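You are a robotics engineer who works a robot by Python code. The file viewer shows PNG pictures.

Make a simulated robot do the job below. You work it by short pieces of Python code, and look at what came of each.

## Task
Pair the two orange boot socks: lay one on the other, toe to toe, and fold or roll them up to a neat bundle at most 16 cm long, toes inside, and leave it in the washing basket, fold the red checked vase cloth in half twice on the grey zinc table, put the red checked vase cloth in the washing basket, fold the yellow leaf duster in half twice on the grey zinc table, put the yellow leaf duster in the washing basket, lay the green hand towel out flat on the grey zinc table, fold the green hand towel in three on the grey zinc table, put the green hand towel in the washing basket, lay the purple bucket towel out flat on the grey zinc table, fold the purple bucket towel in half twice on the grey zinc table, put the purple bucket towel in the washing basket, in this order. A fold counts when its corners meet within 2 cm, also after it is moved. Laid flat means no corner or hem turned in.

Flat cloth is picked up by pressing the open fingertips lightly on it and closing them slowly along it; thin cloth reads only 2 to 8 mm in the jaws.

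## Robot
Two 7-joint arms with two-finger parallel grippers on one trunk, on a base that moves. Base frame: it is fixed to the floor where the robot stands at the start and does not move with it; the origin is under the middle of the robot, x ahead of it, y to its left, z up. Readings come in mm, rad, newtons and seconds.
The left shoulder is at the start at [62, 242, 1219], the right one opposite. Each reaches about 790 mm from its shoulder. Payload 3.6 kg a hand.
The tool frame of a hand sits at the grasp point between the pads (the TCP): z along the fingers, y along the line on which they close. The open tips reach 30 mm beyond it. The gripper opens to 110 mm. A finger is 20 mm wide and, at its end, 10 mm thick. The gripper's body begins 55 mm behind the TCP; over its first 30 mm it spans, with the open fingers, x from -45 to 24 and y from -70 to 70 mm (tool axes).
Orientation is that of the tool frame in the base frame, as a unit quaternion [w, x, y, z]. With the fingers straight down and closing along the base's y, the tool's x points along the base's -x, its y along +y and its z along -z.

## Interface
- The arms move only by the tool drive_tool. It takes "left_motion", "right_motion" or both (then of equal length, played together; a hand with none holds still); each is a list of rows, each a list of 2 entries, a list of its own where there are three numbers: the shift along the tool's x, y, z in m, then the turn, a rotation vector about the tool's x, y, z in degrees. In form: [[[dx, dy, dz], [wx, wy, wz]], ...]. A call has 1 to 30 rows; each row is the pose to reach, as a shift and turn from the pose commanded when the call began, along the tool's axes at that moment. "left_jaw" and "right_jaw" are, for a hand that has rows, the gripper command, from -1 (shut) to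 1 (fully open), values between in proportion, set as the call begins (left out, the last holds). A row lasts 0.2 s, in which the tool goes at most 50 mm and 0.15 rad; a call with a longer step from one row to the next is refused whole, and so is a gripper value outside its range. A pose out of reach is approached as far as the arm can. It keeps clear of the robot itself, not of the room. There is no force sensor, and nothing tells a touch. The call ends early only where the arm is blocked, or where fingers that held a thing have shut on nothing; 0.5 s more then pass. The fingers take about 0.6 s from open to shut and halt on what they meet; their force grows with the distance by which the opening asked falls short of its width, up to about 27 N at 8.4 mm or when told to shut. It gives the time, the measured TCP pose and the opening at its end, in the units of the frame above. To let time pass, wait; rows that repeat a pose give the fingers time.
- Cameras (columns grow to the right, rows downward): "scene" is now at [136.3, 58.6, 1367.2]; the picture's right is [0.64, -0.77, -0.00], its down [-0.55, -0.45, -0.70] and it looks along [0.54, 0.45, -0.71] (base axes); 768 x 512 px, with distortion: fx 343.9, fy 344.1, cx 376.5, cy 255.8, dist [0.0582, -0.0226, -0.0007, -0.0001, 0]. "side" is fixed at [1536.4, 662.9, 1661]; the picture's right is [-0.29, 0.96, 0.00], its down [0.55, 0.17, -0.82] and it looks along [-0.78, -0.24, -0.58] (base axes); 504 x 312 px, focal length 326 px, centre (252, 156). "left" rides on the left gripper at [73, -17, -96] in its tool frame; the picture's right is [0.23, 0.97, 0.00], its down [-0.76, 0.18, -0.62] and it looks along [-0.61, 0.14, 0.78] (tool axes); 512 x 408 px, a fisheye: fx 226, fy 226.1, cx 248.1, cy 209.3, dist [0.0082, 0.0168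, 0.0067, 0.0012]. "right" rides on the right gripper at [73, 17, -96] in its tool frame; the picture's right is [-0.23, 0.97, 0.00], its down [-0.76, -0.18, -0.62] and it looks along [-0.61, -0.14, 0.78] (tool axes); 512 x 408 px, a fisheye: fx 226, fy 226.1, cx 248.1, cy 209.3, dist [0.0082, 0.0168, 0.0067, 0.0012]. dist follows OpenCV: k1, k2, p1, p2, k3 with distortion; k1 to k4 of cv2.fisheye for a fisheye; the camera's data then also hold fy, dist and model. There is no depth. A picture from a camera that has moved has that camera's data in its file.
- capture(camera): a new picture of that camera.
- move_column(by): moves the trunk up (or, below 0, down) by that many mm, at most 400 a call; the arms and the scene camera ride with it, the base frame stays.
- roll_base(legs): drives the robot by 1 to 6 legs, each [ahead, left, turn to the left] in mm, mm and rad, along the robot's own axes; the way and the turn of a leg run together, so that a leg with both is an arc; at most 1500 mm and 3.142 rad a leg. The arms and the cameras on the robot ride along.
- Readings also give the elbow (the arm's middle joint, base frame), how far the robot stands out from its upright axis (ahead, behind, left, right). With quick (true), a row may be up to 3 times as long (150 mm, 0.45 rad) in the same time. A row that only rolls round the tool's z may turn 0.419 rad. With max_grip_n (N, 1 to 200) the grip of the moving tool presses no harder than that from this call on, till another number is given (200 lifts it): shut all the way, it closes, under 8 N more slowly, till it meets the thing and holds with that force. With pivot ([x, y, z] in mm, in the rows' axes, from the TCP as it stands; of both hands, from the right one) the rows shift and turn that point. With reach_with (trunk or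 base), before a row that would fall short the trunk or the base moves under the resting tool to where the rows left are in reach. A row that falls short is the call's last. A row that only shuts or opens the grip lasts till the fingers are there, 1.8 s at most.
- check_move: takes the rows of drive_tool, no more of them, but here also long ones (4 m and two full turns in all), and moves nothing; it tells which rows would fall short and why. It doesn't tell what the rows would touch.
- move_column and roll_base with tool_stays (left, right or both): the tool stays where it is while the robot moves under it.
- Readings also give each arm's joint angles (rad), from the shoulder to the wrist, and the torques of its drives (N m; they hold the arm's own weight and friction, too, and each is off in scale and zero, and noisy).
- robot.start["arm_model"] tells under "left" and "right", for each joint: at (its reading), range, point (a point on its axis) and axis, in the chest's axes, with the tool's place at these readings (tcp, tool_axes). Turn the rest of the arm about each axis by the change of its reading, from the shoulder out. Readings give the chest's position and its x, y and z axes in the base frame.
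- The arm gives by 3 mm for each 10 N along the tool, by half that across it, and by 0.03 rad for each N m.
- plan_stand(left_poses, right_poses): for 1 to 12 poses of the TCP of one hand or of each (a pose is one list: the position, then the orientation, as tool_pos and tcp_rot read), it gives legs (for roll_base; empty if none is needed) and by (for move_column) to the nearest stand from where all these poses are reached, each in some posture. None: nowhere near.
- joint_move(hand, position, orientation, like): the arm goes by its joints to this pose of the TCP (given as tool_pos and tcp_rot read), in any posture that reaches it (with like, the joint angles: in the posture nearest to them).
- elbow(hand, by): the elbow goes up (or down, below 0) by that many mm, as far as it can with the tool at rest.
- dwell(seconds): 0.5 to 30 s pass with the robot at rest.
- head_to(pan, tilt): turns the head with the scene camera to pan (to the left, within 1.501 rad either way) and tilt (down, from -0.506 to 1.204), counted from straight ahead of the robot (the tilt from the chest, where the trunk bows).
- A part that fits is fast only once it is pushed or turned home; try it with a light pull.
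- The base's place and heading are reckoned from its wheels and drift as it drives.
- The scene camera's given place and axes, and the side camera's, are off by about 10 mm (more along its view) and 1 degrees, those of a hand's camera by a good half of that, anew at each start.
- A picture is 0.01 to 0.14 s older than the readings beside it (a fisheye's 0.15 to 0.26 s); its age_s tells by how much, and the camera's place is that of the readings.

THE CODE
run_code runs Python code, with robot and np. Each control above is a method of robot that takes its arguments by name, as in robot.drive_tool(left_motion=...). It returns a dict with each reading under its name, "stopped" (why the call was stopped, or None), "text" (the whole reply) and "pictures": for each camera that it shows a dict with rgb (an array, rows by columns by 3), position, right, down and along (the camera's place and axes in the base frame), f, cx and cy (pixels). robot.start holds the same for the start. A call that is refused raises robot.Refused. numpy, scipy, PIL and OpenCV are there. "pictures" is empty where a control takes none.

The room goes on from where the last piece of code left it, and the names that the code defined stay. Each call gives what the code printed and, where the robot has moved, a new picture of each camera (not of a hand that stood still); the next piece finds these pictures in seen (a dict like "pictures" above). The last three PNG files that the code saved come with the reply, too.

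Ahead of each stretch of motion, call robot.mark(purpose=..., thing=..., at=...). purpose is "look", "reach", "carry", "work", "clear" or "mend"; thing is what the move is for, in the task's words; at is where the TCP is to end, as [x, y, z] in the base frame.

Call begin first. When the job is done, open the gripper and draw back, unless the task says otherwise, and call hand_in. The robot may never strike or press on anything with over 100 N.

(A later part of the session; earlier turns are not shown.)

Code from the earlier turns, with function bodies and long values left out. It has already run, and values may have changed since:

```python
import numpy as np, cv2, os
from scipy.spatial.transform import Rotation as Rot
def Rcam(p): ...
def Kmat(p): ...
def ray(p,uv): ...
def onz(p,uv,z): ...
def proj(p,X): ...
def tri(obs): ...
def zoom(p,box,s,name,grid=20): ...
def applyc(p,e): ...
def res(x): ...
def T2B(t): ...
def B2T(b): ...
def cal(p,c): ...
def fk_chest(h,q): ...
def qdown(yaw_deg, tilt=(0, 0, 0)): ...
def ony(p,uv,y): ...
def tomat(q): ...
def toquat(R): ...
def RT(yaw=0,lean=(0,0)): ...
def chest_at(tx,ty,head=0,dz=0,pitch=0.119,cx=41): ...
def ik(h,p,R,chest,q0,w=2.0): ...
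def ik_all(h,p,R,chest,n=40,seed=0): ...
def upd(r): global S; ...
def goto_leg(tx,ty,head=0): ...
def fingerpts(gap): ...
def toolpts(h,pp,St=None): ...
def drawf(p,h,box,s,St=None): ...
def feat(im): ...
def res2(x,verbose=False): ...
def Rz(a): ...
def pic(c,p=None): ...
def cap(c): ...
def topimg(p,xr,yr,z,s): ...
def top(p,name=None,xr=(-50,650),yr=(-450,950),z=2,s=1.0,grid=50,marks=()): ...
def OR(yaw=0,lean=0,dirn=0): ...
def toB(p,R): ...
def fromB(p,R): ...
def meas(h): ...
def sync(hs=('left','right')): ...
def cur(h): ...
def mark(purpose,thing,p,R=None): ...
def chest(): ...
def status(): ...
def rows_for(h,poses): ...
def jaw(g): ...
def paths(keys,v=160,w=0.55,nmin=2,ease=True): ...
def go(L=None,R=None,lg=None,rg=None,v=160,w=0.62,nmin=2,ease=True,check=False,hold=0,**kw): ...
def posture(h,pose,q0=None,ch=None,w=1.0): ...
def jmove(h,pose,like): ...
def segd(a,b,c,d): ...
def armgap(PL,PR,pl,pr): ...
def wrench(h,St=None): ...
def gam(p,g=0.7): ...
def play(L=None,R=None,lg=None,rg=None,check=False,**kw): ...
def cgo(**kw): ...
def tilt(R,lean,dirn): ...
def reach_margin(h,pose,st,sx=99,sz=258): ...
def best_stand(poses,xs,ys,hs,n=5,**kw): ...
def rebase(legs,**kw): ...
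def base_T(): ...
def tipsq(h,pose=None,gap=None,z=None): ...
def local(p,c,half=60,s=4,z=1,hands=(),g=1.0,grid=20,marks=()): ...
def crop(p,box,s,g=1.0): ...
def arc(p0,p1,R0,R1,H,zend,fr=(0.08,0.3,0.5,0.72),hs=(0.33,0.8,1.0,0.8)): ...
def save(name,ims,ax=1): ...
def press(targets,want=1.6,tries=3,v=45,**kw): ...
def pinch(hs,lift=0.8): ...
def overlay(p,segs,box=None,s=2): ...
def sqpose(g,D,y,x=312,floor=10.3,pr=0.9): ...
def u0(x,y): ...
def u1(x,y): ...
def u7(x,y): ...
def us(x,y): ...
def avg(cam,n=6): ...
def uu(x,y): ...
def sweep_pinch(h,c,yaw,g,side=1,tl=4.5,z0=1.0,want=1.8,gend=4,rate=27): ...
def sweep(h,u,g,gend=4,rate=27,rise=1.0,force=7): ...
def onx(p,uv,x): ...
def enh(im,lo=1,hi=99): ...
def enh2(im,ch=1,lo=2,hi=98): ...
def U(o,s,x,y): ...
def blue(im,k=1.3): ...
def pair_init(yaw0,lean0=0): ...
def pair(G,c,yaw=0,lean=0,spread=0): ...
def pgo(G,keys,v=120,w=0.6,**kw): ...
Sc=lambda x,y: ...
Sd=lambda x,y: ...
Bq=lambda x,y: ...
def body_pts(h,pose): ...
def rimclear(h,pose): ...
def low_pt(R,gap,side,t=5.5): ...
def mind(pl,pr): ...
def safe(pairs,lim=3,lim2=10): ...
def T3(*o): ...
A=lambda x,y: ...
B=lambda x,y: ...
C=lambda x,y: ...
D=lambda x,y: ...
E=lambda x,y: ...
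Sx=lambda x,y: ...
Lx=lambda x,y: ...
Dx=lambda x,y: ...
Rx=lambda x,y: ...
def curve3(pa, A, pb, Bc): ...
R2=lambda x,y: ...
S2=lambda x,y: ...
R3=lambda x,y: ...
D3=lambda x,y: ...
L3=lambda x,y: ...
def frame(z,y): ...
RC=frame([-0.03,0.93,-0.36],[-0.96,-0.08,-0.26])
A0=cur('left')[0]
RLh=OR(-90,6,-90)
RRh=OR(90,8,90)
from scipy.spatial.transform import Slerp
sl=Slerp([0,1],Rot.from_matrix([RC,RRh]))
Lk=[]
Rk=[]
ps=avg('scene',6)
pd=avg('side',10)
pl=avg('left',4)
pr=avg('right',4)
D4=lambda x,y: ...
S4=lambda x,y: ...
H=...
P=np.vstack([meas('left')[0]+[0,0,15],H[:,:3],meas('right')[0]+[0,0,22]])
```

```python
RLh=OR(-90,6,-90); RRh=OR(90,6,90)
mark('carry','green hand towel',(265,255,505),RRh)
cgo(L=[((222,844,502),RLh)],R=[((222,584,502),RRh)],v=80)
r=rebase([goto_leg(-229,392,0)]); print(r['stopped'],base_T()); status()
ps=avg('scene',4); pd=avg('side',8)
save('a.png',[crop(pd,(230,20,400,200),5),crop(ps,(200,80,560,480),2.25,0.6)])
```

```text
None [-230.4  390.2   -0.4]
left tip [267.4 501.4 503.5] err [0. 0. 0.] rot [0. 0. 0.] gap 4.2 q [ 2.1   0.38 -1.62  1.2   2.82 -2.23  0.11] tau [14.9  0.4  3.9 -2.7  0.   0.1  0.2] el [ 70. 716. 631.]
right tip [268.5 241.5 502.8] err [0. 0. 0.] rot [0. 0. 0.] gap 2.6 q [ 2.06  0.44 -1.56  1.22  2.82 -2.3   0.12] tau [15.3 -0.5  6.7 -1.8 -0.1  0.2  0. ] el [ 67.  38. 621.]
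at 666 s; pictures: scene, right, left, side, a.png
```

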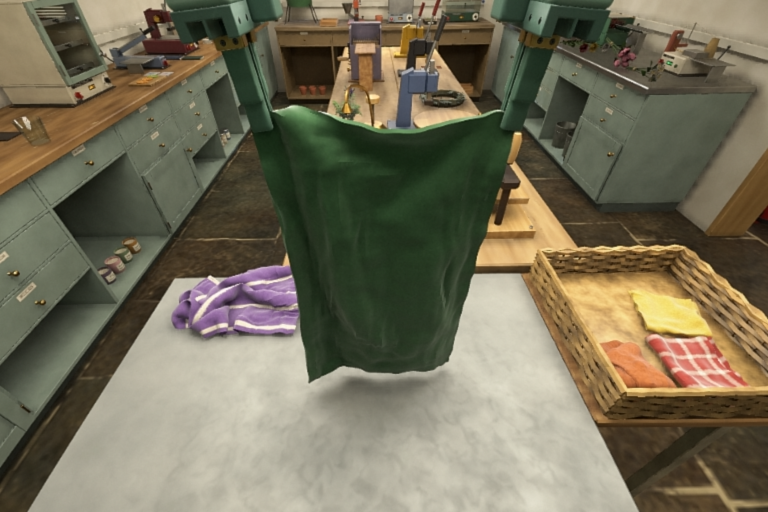

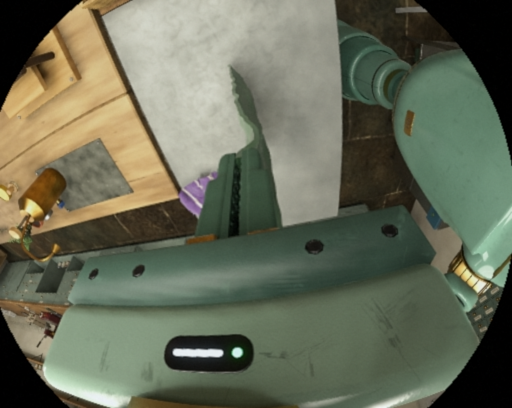

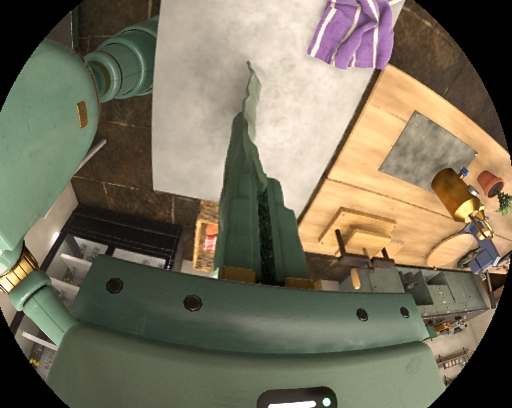

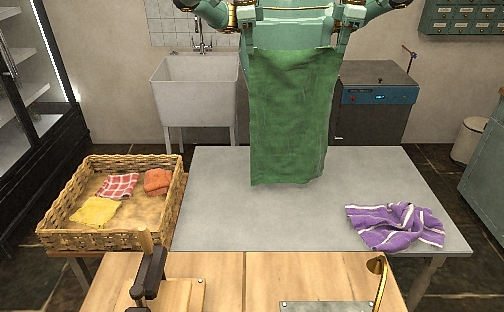

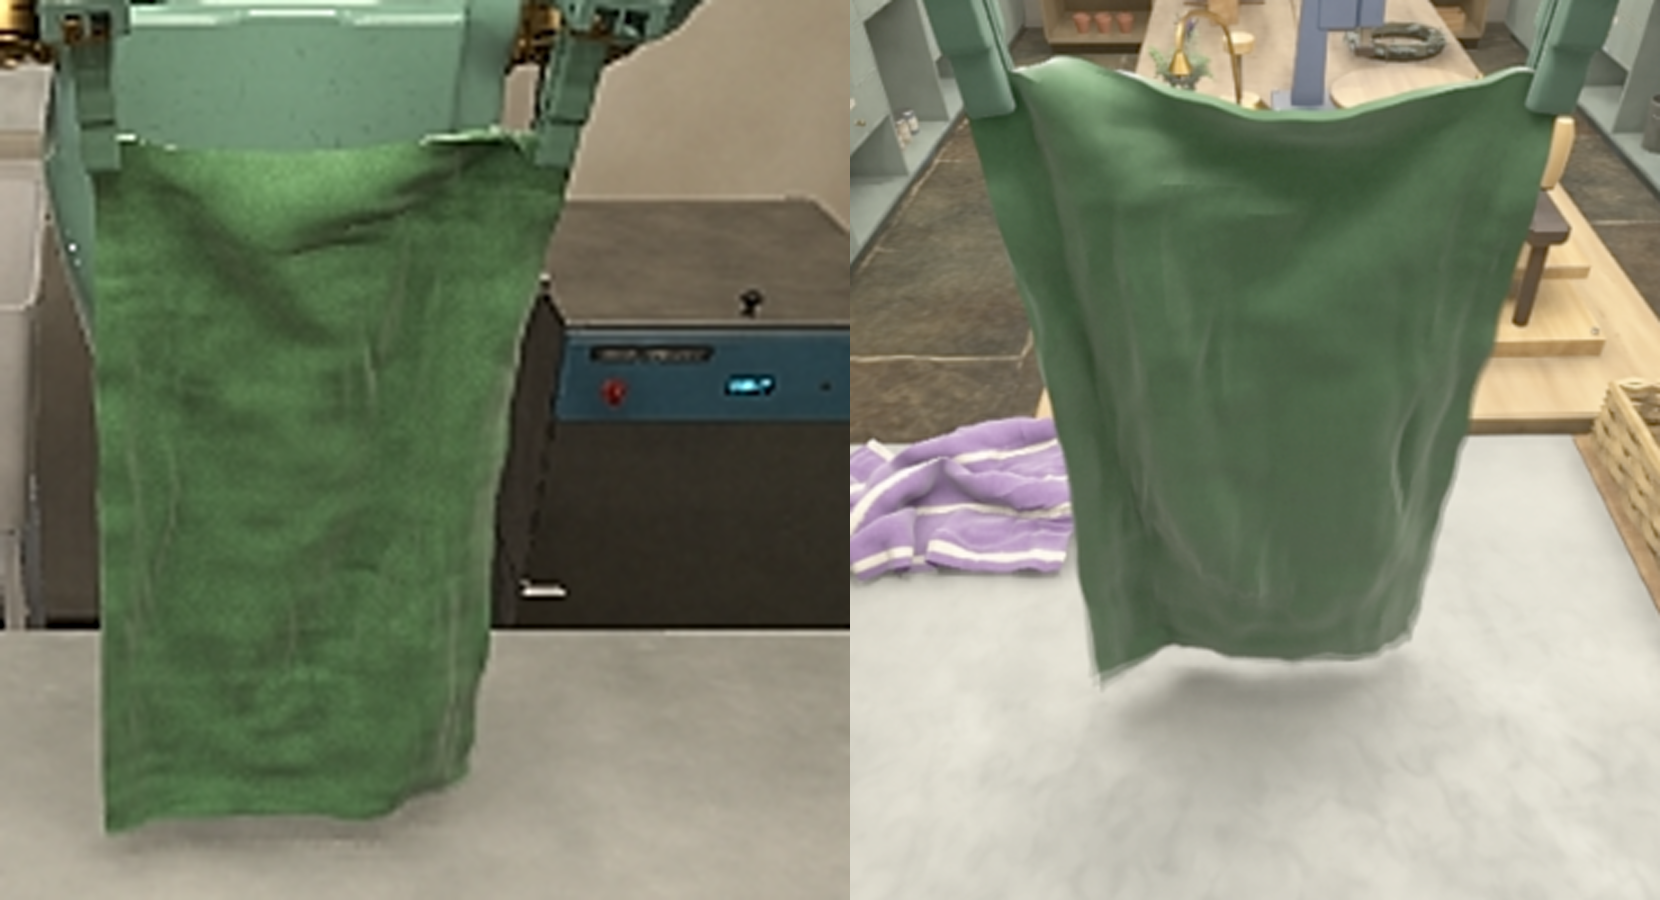

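```python
pr=avg('right',4); pl=avg('left',4)
print(T3((pr,(128.5,93.5)),(pl,(326,177))),T3((pr,(128.5,93.5)),(pd,(245,252))))
G,c0=pair_init(0,0); print(c0,G['d'])
for xt,ln in [(560,55),(580,62),(595,70)]:
    P=[pair(G,(400,372,505),0,30),pair(G,(xt,372,500),0,ln)]
    print(xt,ln,go(L=[p[0] for p in P],R=[p[1] for p in P],check=True)[:200])
```

```text
(array([583.6, 228.4,  12.5]), array([3.2, 3.2])) (array([588.6, 230.4,   9.9]), array([1.6, 1.6]))
[267.95932085 371.40731463 503.11865307] [ -0.56570985 129.95473163   0.34670941]
560 55 every row is in reach
580 62 every row is in reach
595 70 every row is in reach
at 668 s; pictures: scene, side
```

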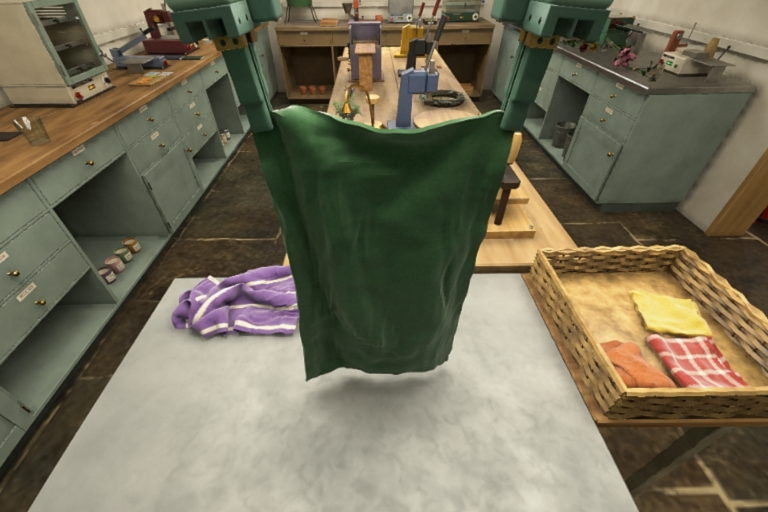

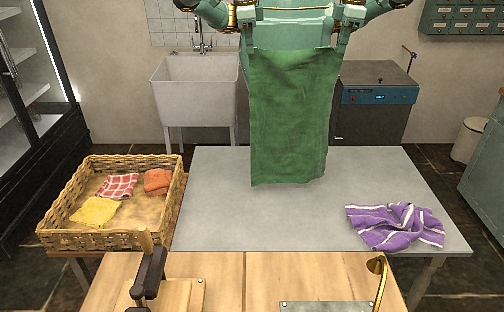

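```python
K1=[((400,372,515),0,30,2),((578,372,516),0,62,3)]
K2=[((548,372,490),0,58,3),((490,372,458),0,50,3),((380,372,362),0,35,3),((240,372,218),0,25,3),((120,372,88),0,20,3),((45,372,10),0,20,3)]
P=[pair(G,*k) for k in K1+K2]
print(go(L=[p[0] for p in P],R=[p[1] for p in P],check=True)[:300])
mark('work','green hand towel',P[1][1][0],P[1][1][1])
pgo(G,K1,v=130,w=0.45)
status()
ps=avg('scene',2); pd=avg('side',3)
```

```text
check (17 rows): left hand would fall short: row 5 (row 5: the arm is stretched; short by 10.0 mm and 0.035 rad; another posture of the arm reaches the last pose; with reach_with the robot looks for a place from which the rows are in reach)
right hand would fall short: row 5 (row 5: the arm is stretched; short by 7.0 mm and 0.017 rad; another posture of the arm reaches the last pose; with reach_with the robot looks for a place from which the rows are in reach)
left hand would fall short: row 5 (row 5: the arm is stretched; short by 10.0 mm and 0.035 rad; another posture of the arm reaches the last pose; with reach_with the robot looks for a place from which the rows are in reach)
right hand would fall short: row 5 (row 5: the arm is stretched; short by 7.
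left tip [577.2 504.3 516.4] err [-0.3  0.9  0.1] rot [-0.1 -0.   0. ] gap 4.2 q [ 1.8  -0.05 -1.31  0.24  1.37 -0.88 -1.02] tau [17.6  1.4  1.2  2.4 -0.2  0.8  0.1] el [107. 583. 557.]
right tip [578.8 242.  516.1] err [0.2 1.4 0.5] rot [-0.   0.2 -0.1] gap 2.6 q [ 1.78  0.01 -1.2   0.3   1.31 -0.91 -1.06] tau [20.4 -0.   2.9  1.6 -0.3  0.8 -0.1] el [109. 168. 554.]
at 673 s; pictures: scene, right, left, side
```

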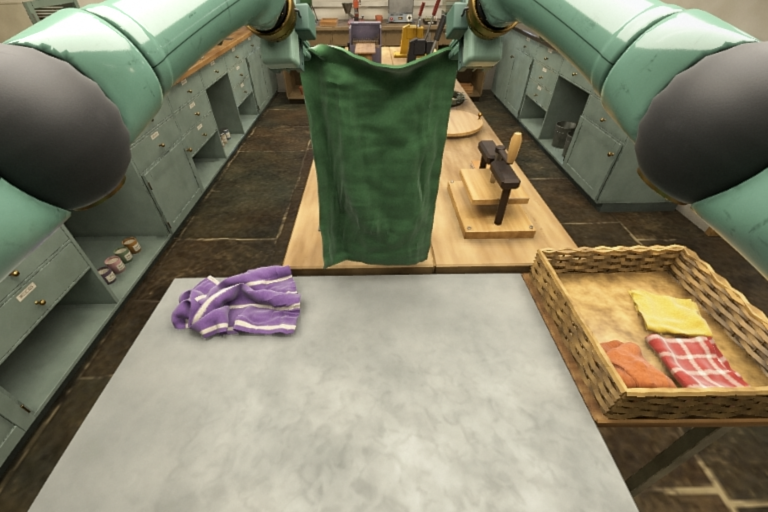

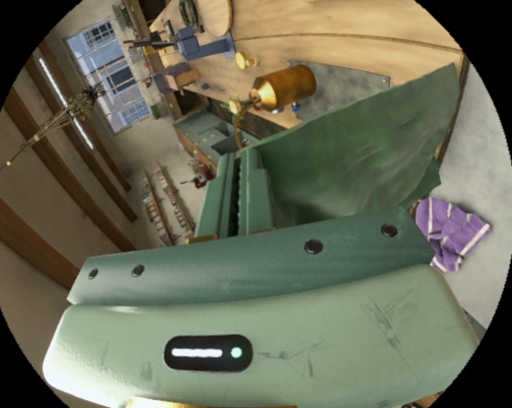

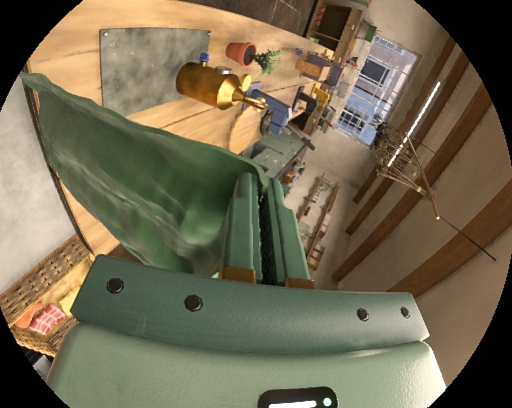

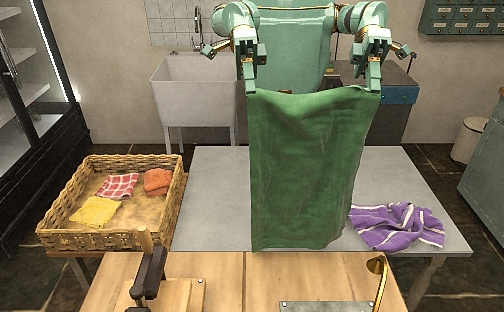

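```python
ps=avg('scene',3); pd=avg('side',4); pr=cap('right'); pl=cap('left')
print(T3((pr,(455,62)),(pd,(252.5,251))),T3((pl,(22,75)),(ps,(328,267))))
K2=[((548,372,497),0,60,3),((490,372,462),0,52,3),((380,372,364),0,37,3),((240,372,218),0,25,3),((120,372,88),0,20,3),((45,372,10),0,20,3)]
P=[pair(G,*k) for k in K2]
print(go(L=[p[0] for p in P],R=[p[1] for p in P],check=True)[:300])
save('a.png',[crop(pd,(235,200,365,265),9),crop(ps,(300,230,450,290),7.8,0.7)],ax=0)
```

```text
(array([600.4, 245.7,  27.4]), array([8.6, 8.6])) (array([562.7, 502.5,  36.9]), array([4.2, 4.2]))
every row is in reach
at 676 s; pictures: scene, side, a.png
```

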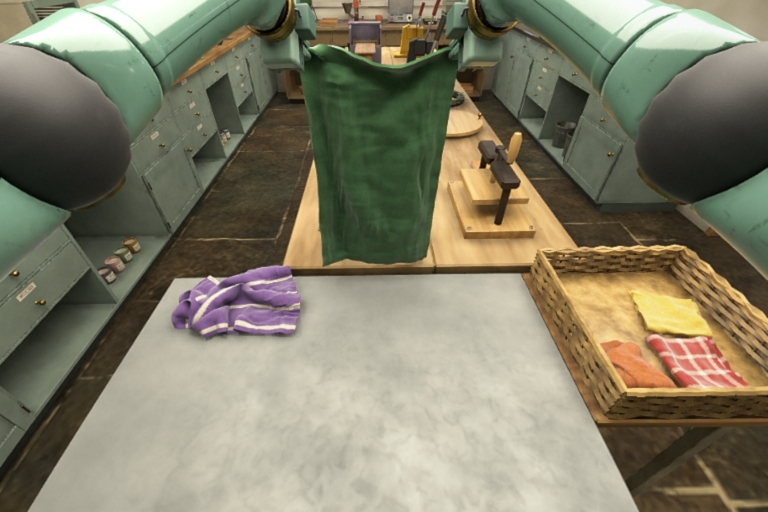

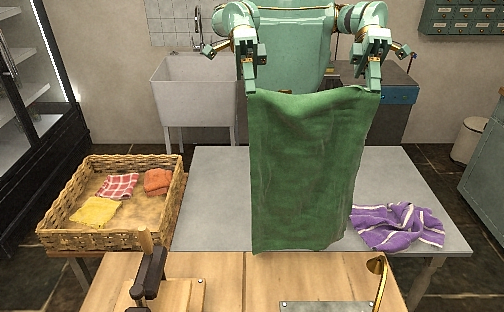

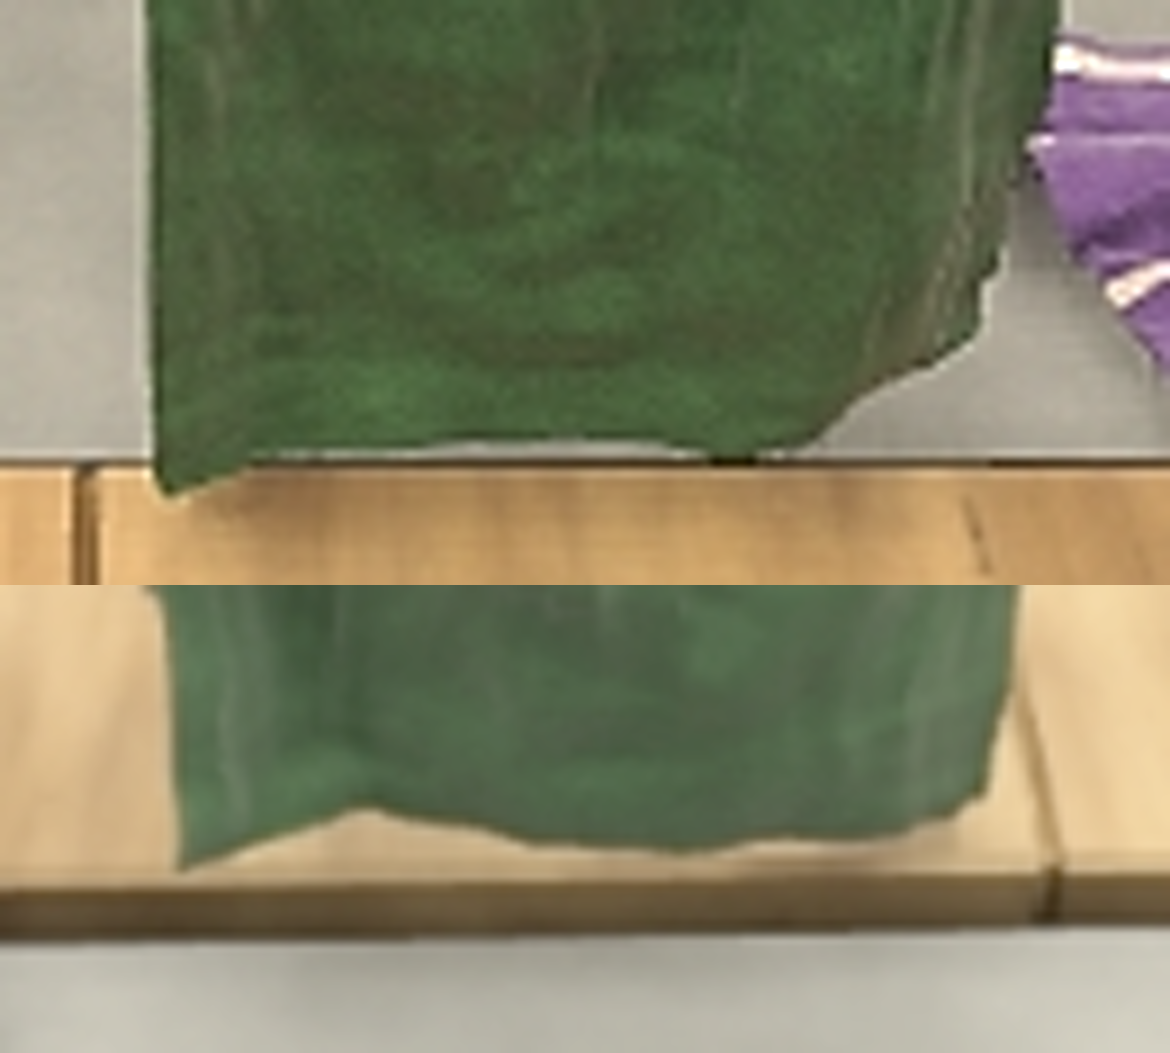

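```python
K2=[((545,372,506),0,59,3),((490,372,470),0,52,3),((380,372,370),0,37,3),((240,372,224),0,25,3),((120,372,92),0,20,3),((42,372,11),0,20,3)]
P=[pair(G,*k) for k in K2]
mark('work','green hand towel',P[-1][1][0],P[-1][1][1])
pgo(G,K2,v=150,w=0.5)
status()
ps=avg('scene',4); pd=avg('side',8); pl=avg('left',3); pr=avg('right',3)
save('a.png',[top(ps,xr=(-20,590),yr=(180,570),s=1.6),top(pd,xr=(-20,590),yr=(180,570),s=1.6)])
save('b.png',[crop(pl,(130,90,400,280),3,0.7),crop(pr,(100,80,370,270),3,0.7)])
```

```text
left tip [ 42.  503.4  11.7] err [ 0.5 -0.   0.4] rot [ 0.1 -0.2  0.1] gap 4.2 q [ 0.96  0.64 -2.    2.16  0.71 -1.52  0.75] tau [ 8.4  1.4  2.6  6.5 -0.3  0.1  0. ] el [  9. 793. 321.]
right tip [ 43.1 240.7  10.6] err [ 0.5  0.1 -0.1] rot [-0.3  0.   0.3] gap 2.6 q [ 0.84  0.78 -1.86  2.18  0.66 -1.47  0.57] tau [ 6.7  2.1  4.4  4.1 -0.4 -0.  -0. ] el [-30. -54. 317.]
at 682 s; pictures: scene, right, left, side, a.png, b.png
```

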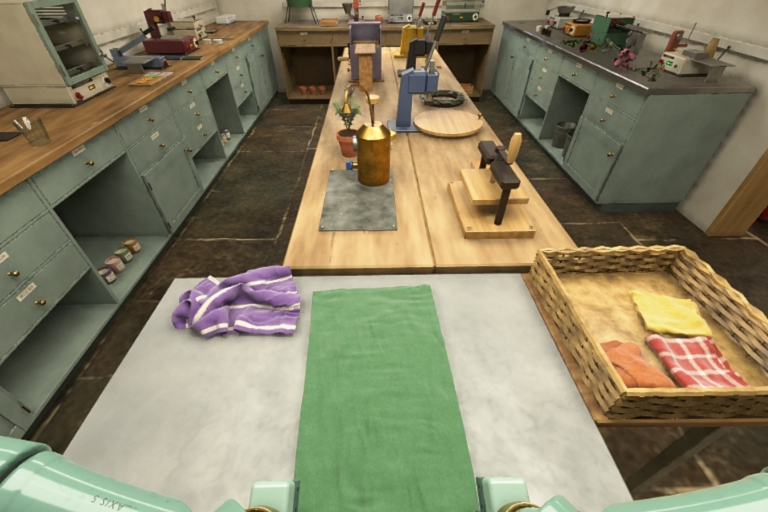

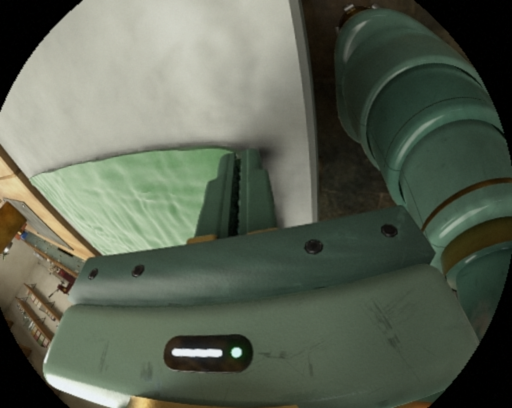

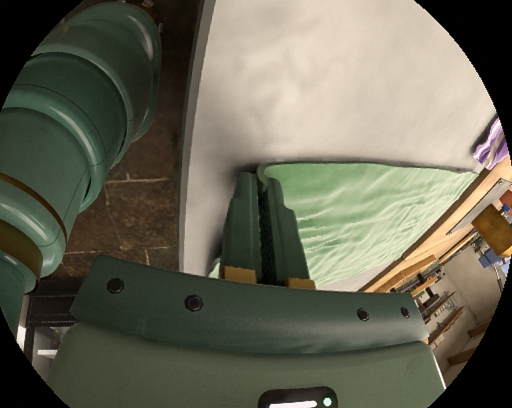

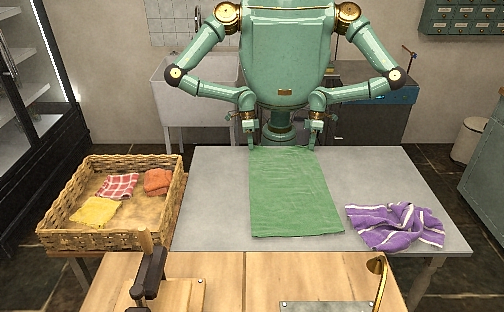

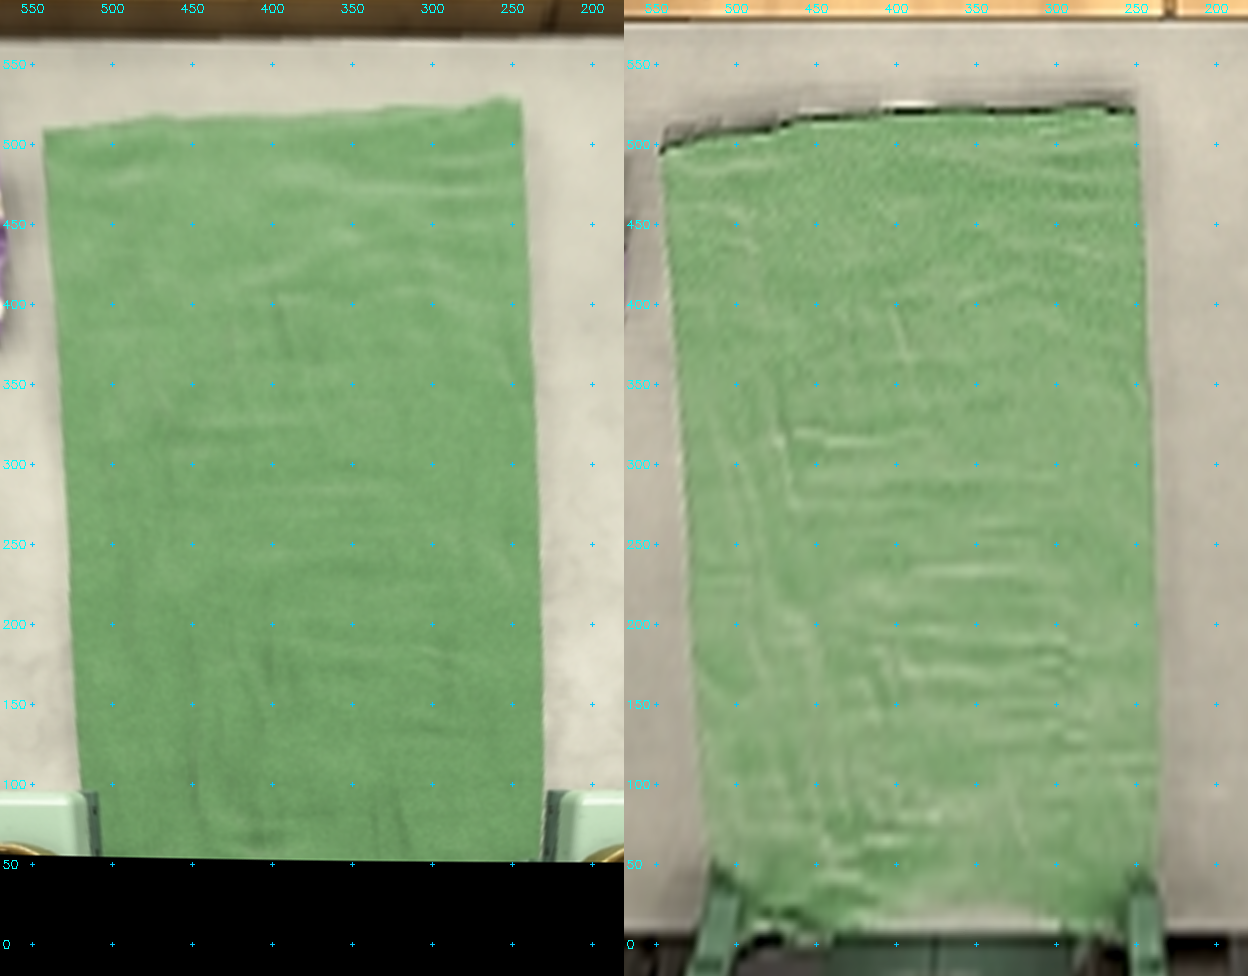

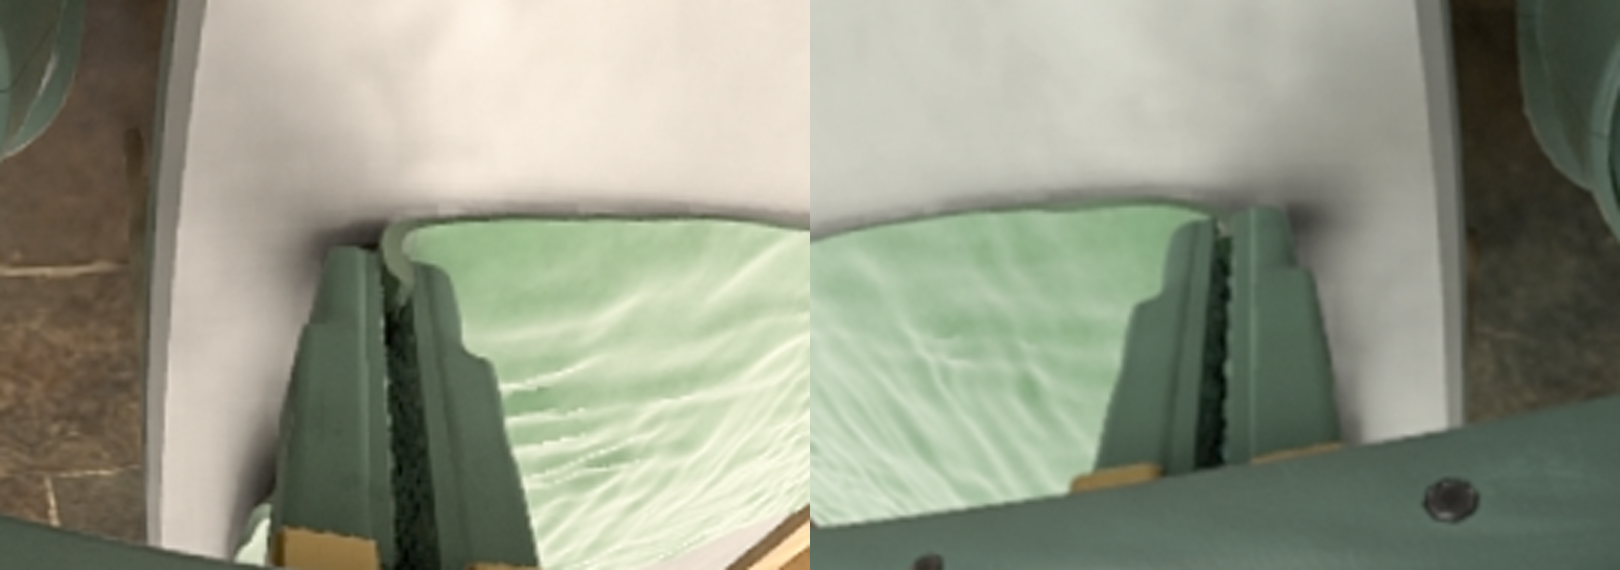

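```python
K3=[((38,372,10),0,14,6),((8,372,8),0,8,10),((10,372,45),0,5,20),((120,372,110),0,3,50)]
P=[pair(G,*k) for k in K3]
mark('clear','green hand towel',P[-1][1][0],P[-1][1][1])
play(L=[cur('left')]*2,R=[cur('right')]*2,lg=22,rg=22,max_grip_n=200)
pgo(G,K3,v=90,w=0.5)
r=upd(robot.move_column(by=-230,tool_stays='both')); sync(); print(r['stopped']); status()
ps=avg('scene',6); pd=avg('side',10); pl=avg('left',4); pr=avg('right',4)
save('a.png',[top(ps,xr=(-20,590),yr=(180,570),s=1.6),top(pd,xr=(-20,590),yr=(180,570),s=1.6)])
save('b.png',[local(pl,(60,480),half=70,s=5,z=2,g=0.8),local(pr,(60,260),half=70,s=5,z=2,g=0.8)])
```

```text
None
left tip [120.2 527.7 111.5] err [0. 0. 0.] rot [0. 0. 0.] gap 22.1 q [ 2.11  0.83 -1.62  2.42  2.34 -1.72  0.55] tau [ 9.  -0.5  3.6 -2.2 -0.1  0.2  0.1] el [ 85. 839. 332.]
right tip [120.3 217.7 110.1] err [0. 0. 0.] rot [0. 0. 0.] gap 21.6 q [ 2.02  0.94 -1.53  2.44  2.37 -1.82  0.5 ] tau [ 8.8 -1.9  5.7 -2.3 -0.3  0.2 -0.1] el [ 63. -91. 309.]
at 695 s; pictures: scene, right, left, side, a.png, b.png
```

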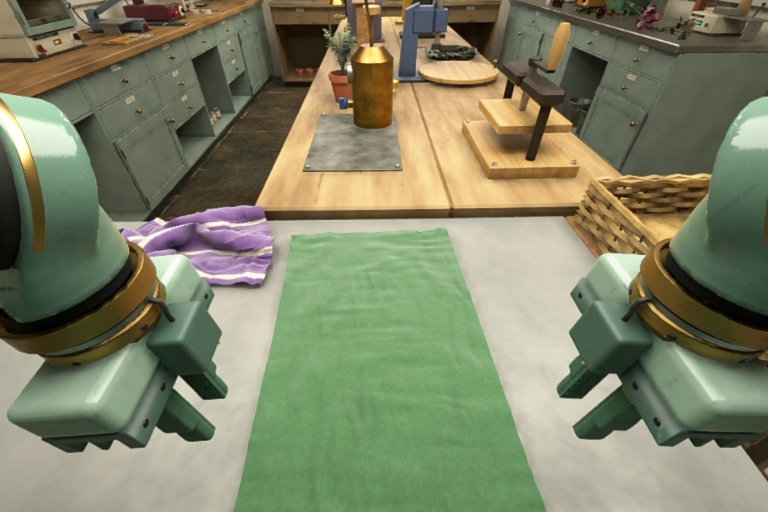

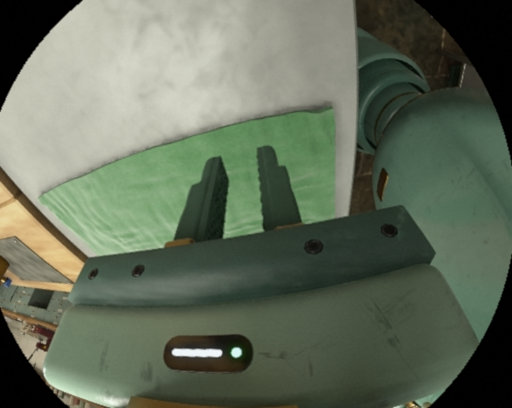

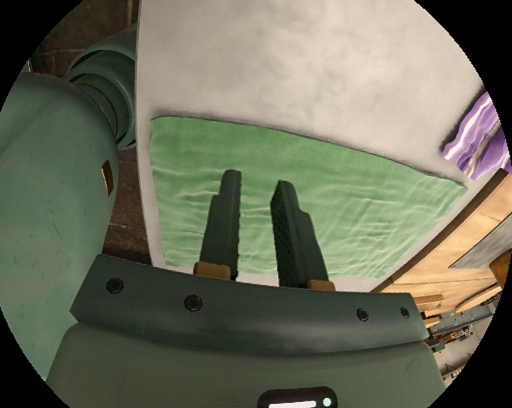

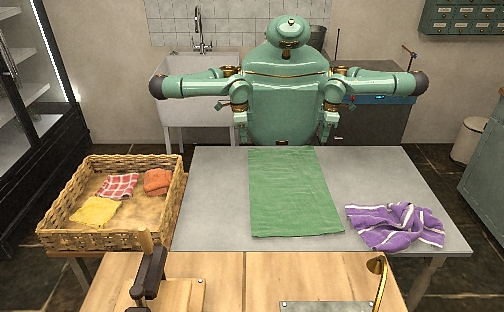

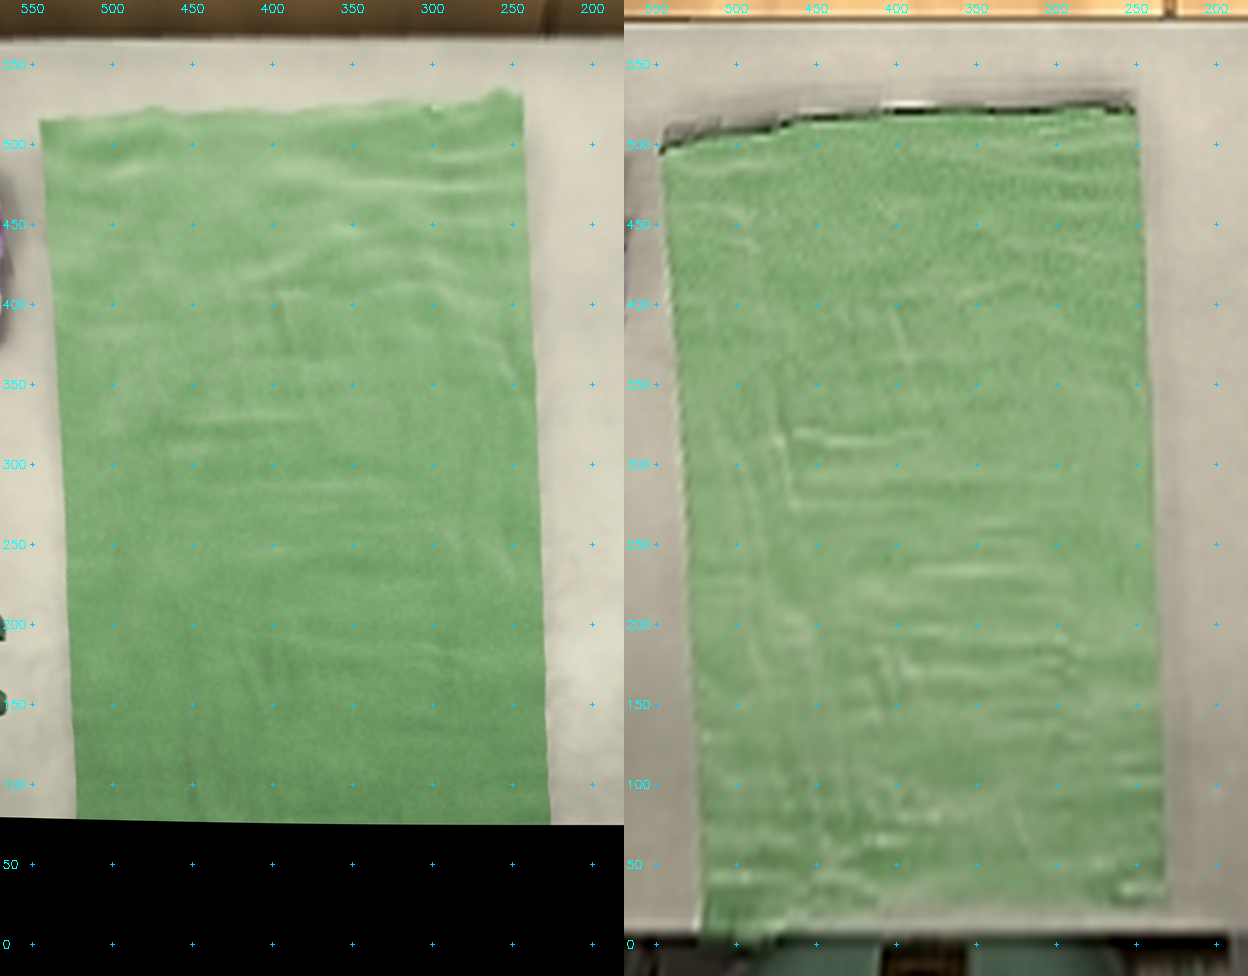

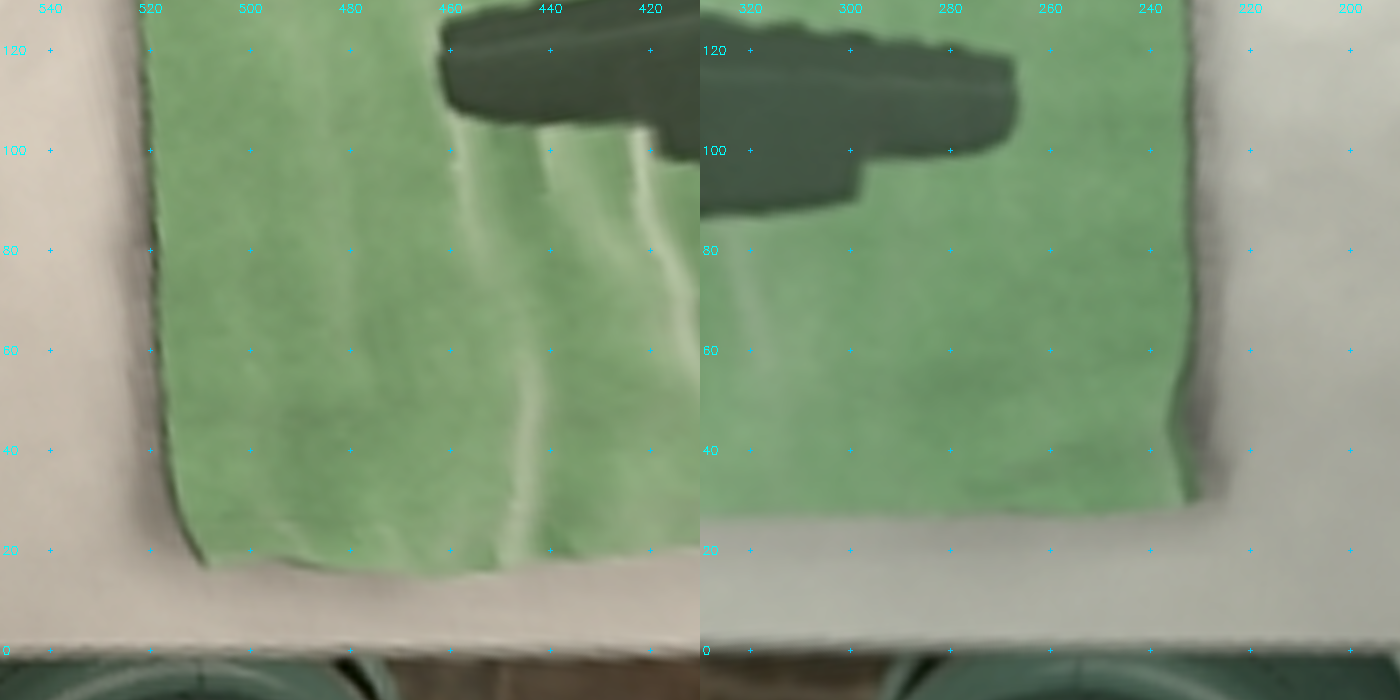

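```python
pl0,pr0=pl,pr
RL=OR(-88,0,0); RR=OR(92,0,0)
mark('reach','green hand towel',(192,246,45),RR)
cgo(L=[((184,510,48),RL)],R=[((193,246,48),RR)],lg=42,rg=42,v=110)
ps=avg('scene',10); pd=avg('side',20); pl=avg('left',8); pr=avg('right',8)
def edgeview(p,c,z=2,half=35,s=7): return local(p,c,half=half,s=s,z=z,grid=10,g=0.9)
save('a.png',[np.vstack([edgeview(p,(508,540),half=28) for p in (ps,pd,pl)]),np.vstack([edgeview(p,(524,250),half=28) for p in (ps,pd,pr)]),np.vstack([edgeview(p,(22,512),half=28) for p in (pl0,pd,pl)]),np.vstack([edgeview(p,(28,236),half=28) for p in (pr0,pd,pr)])])
print([np.round(p['position']) for p in (ps,pd,pl0,pl,pr0,pr)])
```

```text
[array([-20., 385., 403.]), array([1209.,  255.,  798.]), array([ 94., 613., 220.]), array([161., 583., 164.]), array([ 96., 139., 229.]), array([176., 180., 174.])]
at 696 s; pictures: scene, right, left, side, a.png
```

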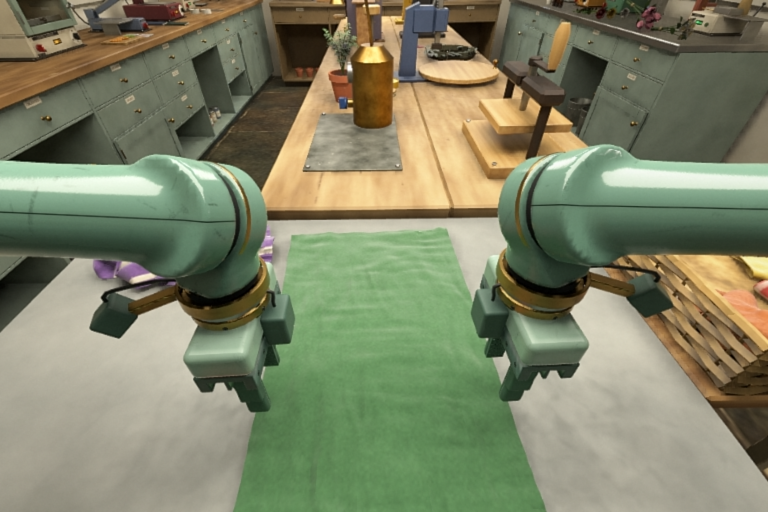

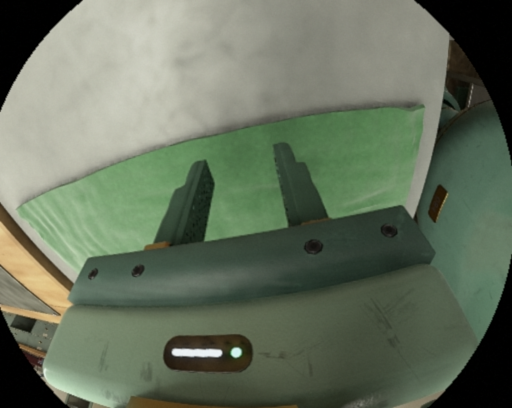

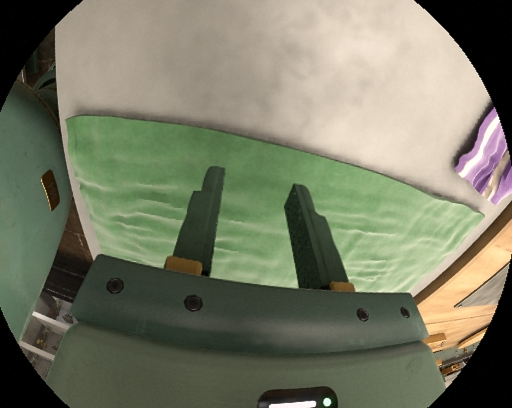

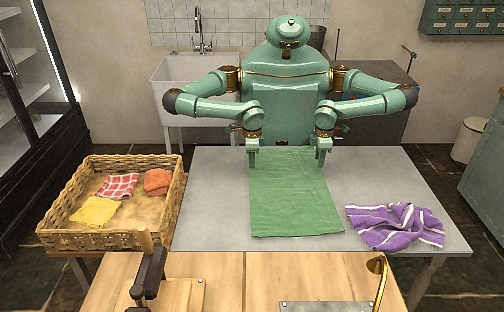

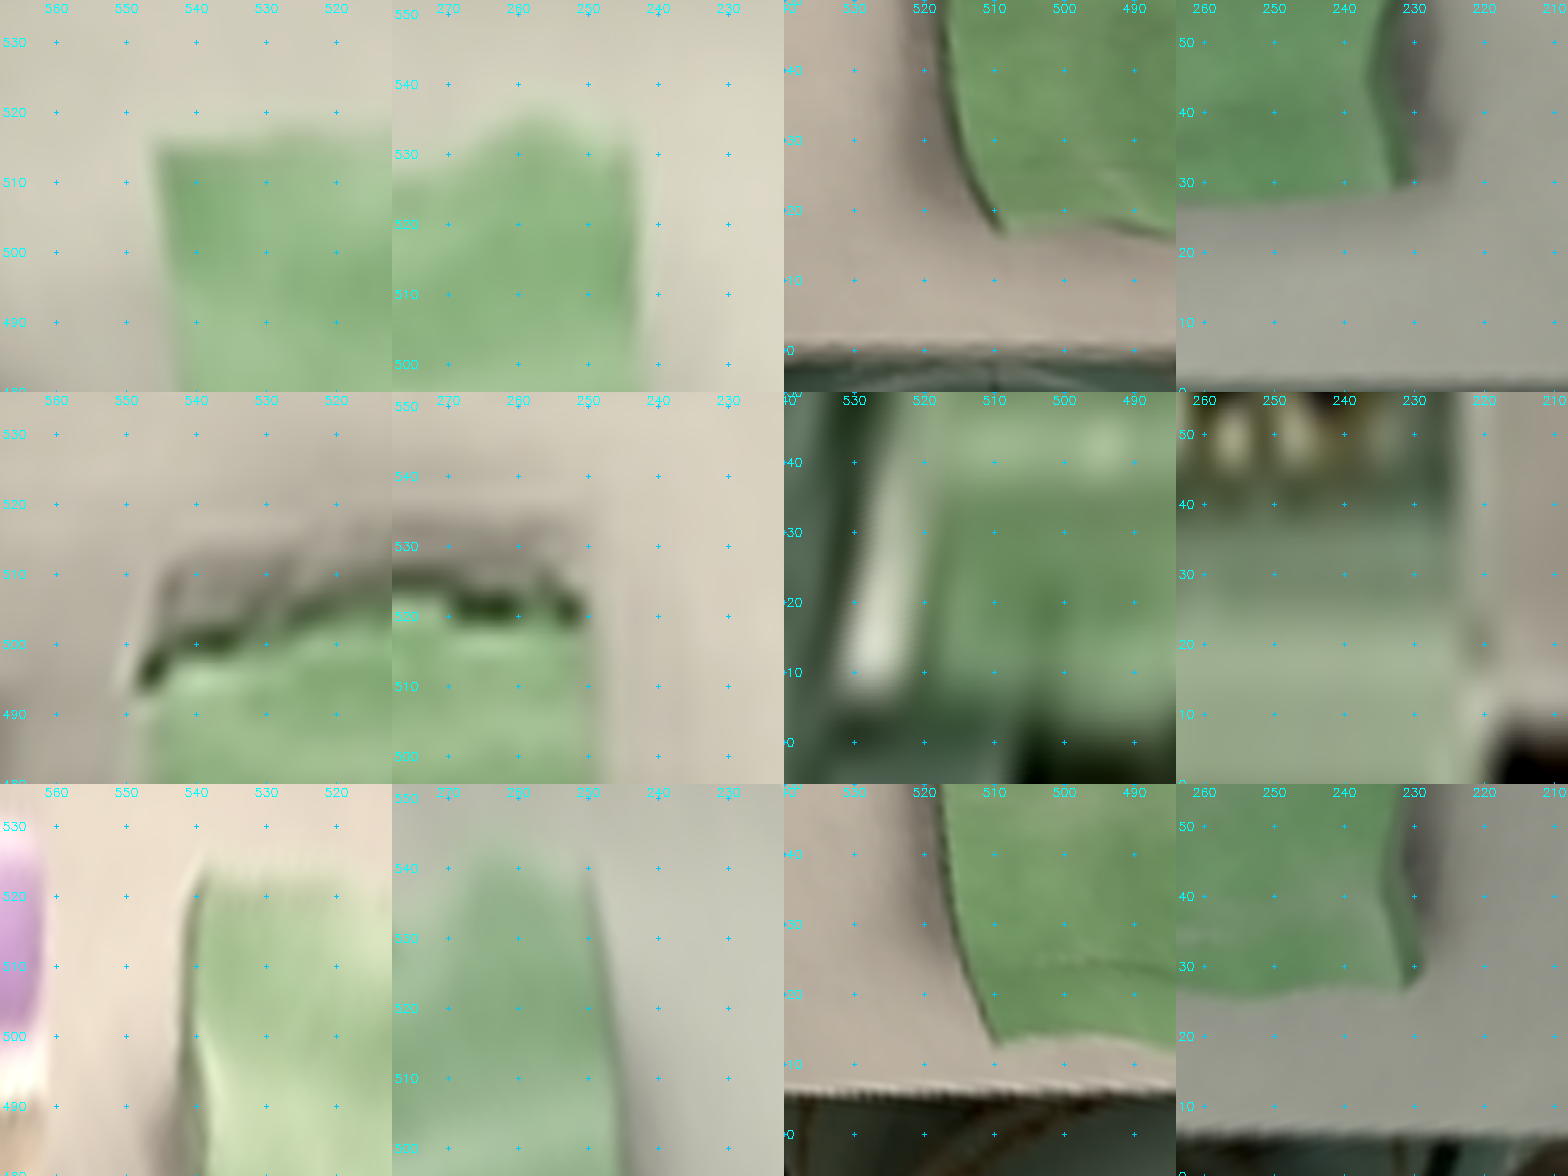

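```python
mark('reach','green hand towel',(194,247,2),RR)
press({'left':([179.5,510],1.0,RL),'right':([194,247],0.3,RR)},want=2.3,tries=3,v=50)
pinch(['left','right'])
pl=avg('left',3); pr=avg('right',3)
save('b.png',[crop(pl,(130,110,400,280),3,0.7),crop(pr,(100,90,370,260),3,0.7)])
```

```text
z {'left': 1.0, 'right': 0.3} give {'left': 3.5, 'right': 3.9}
gaps {'left': 5.2, 'right': 7.3} {'left': 4.4, 'right': 4.2}
at 702 s; pictures: scene, right, left, side, b.png
```

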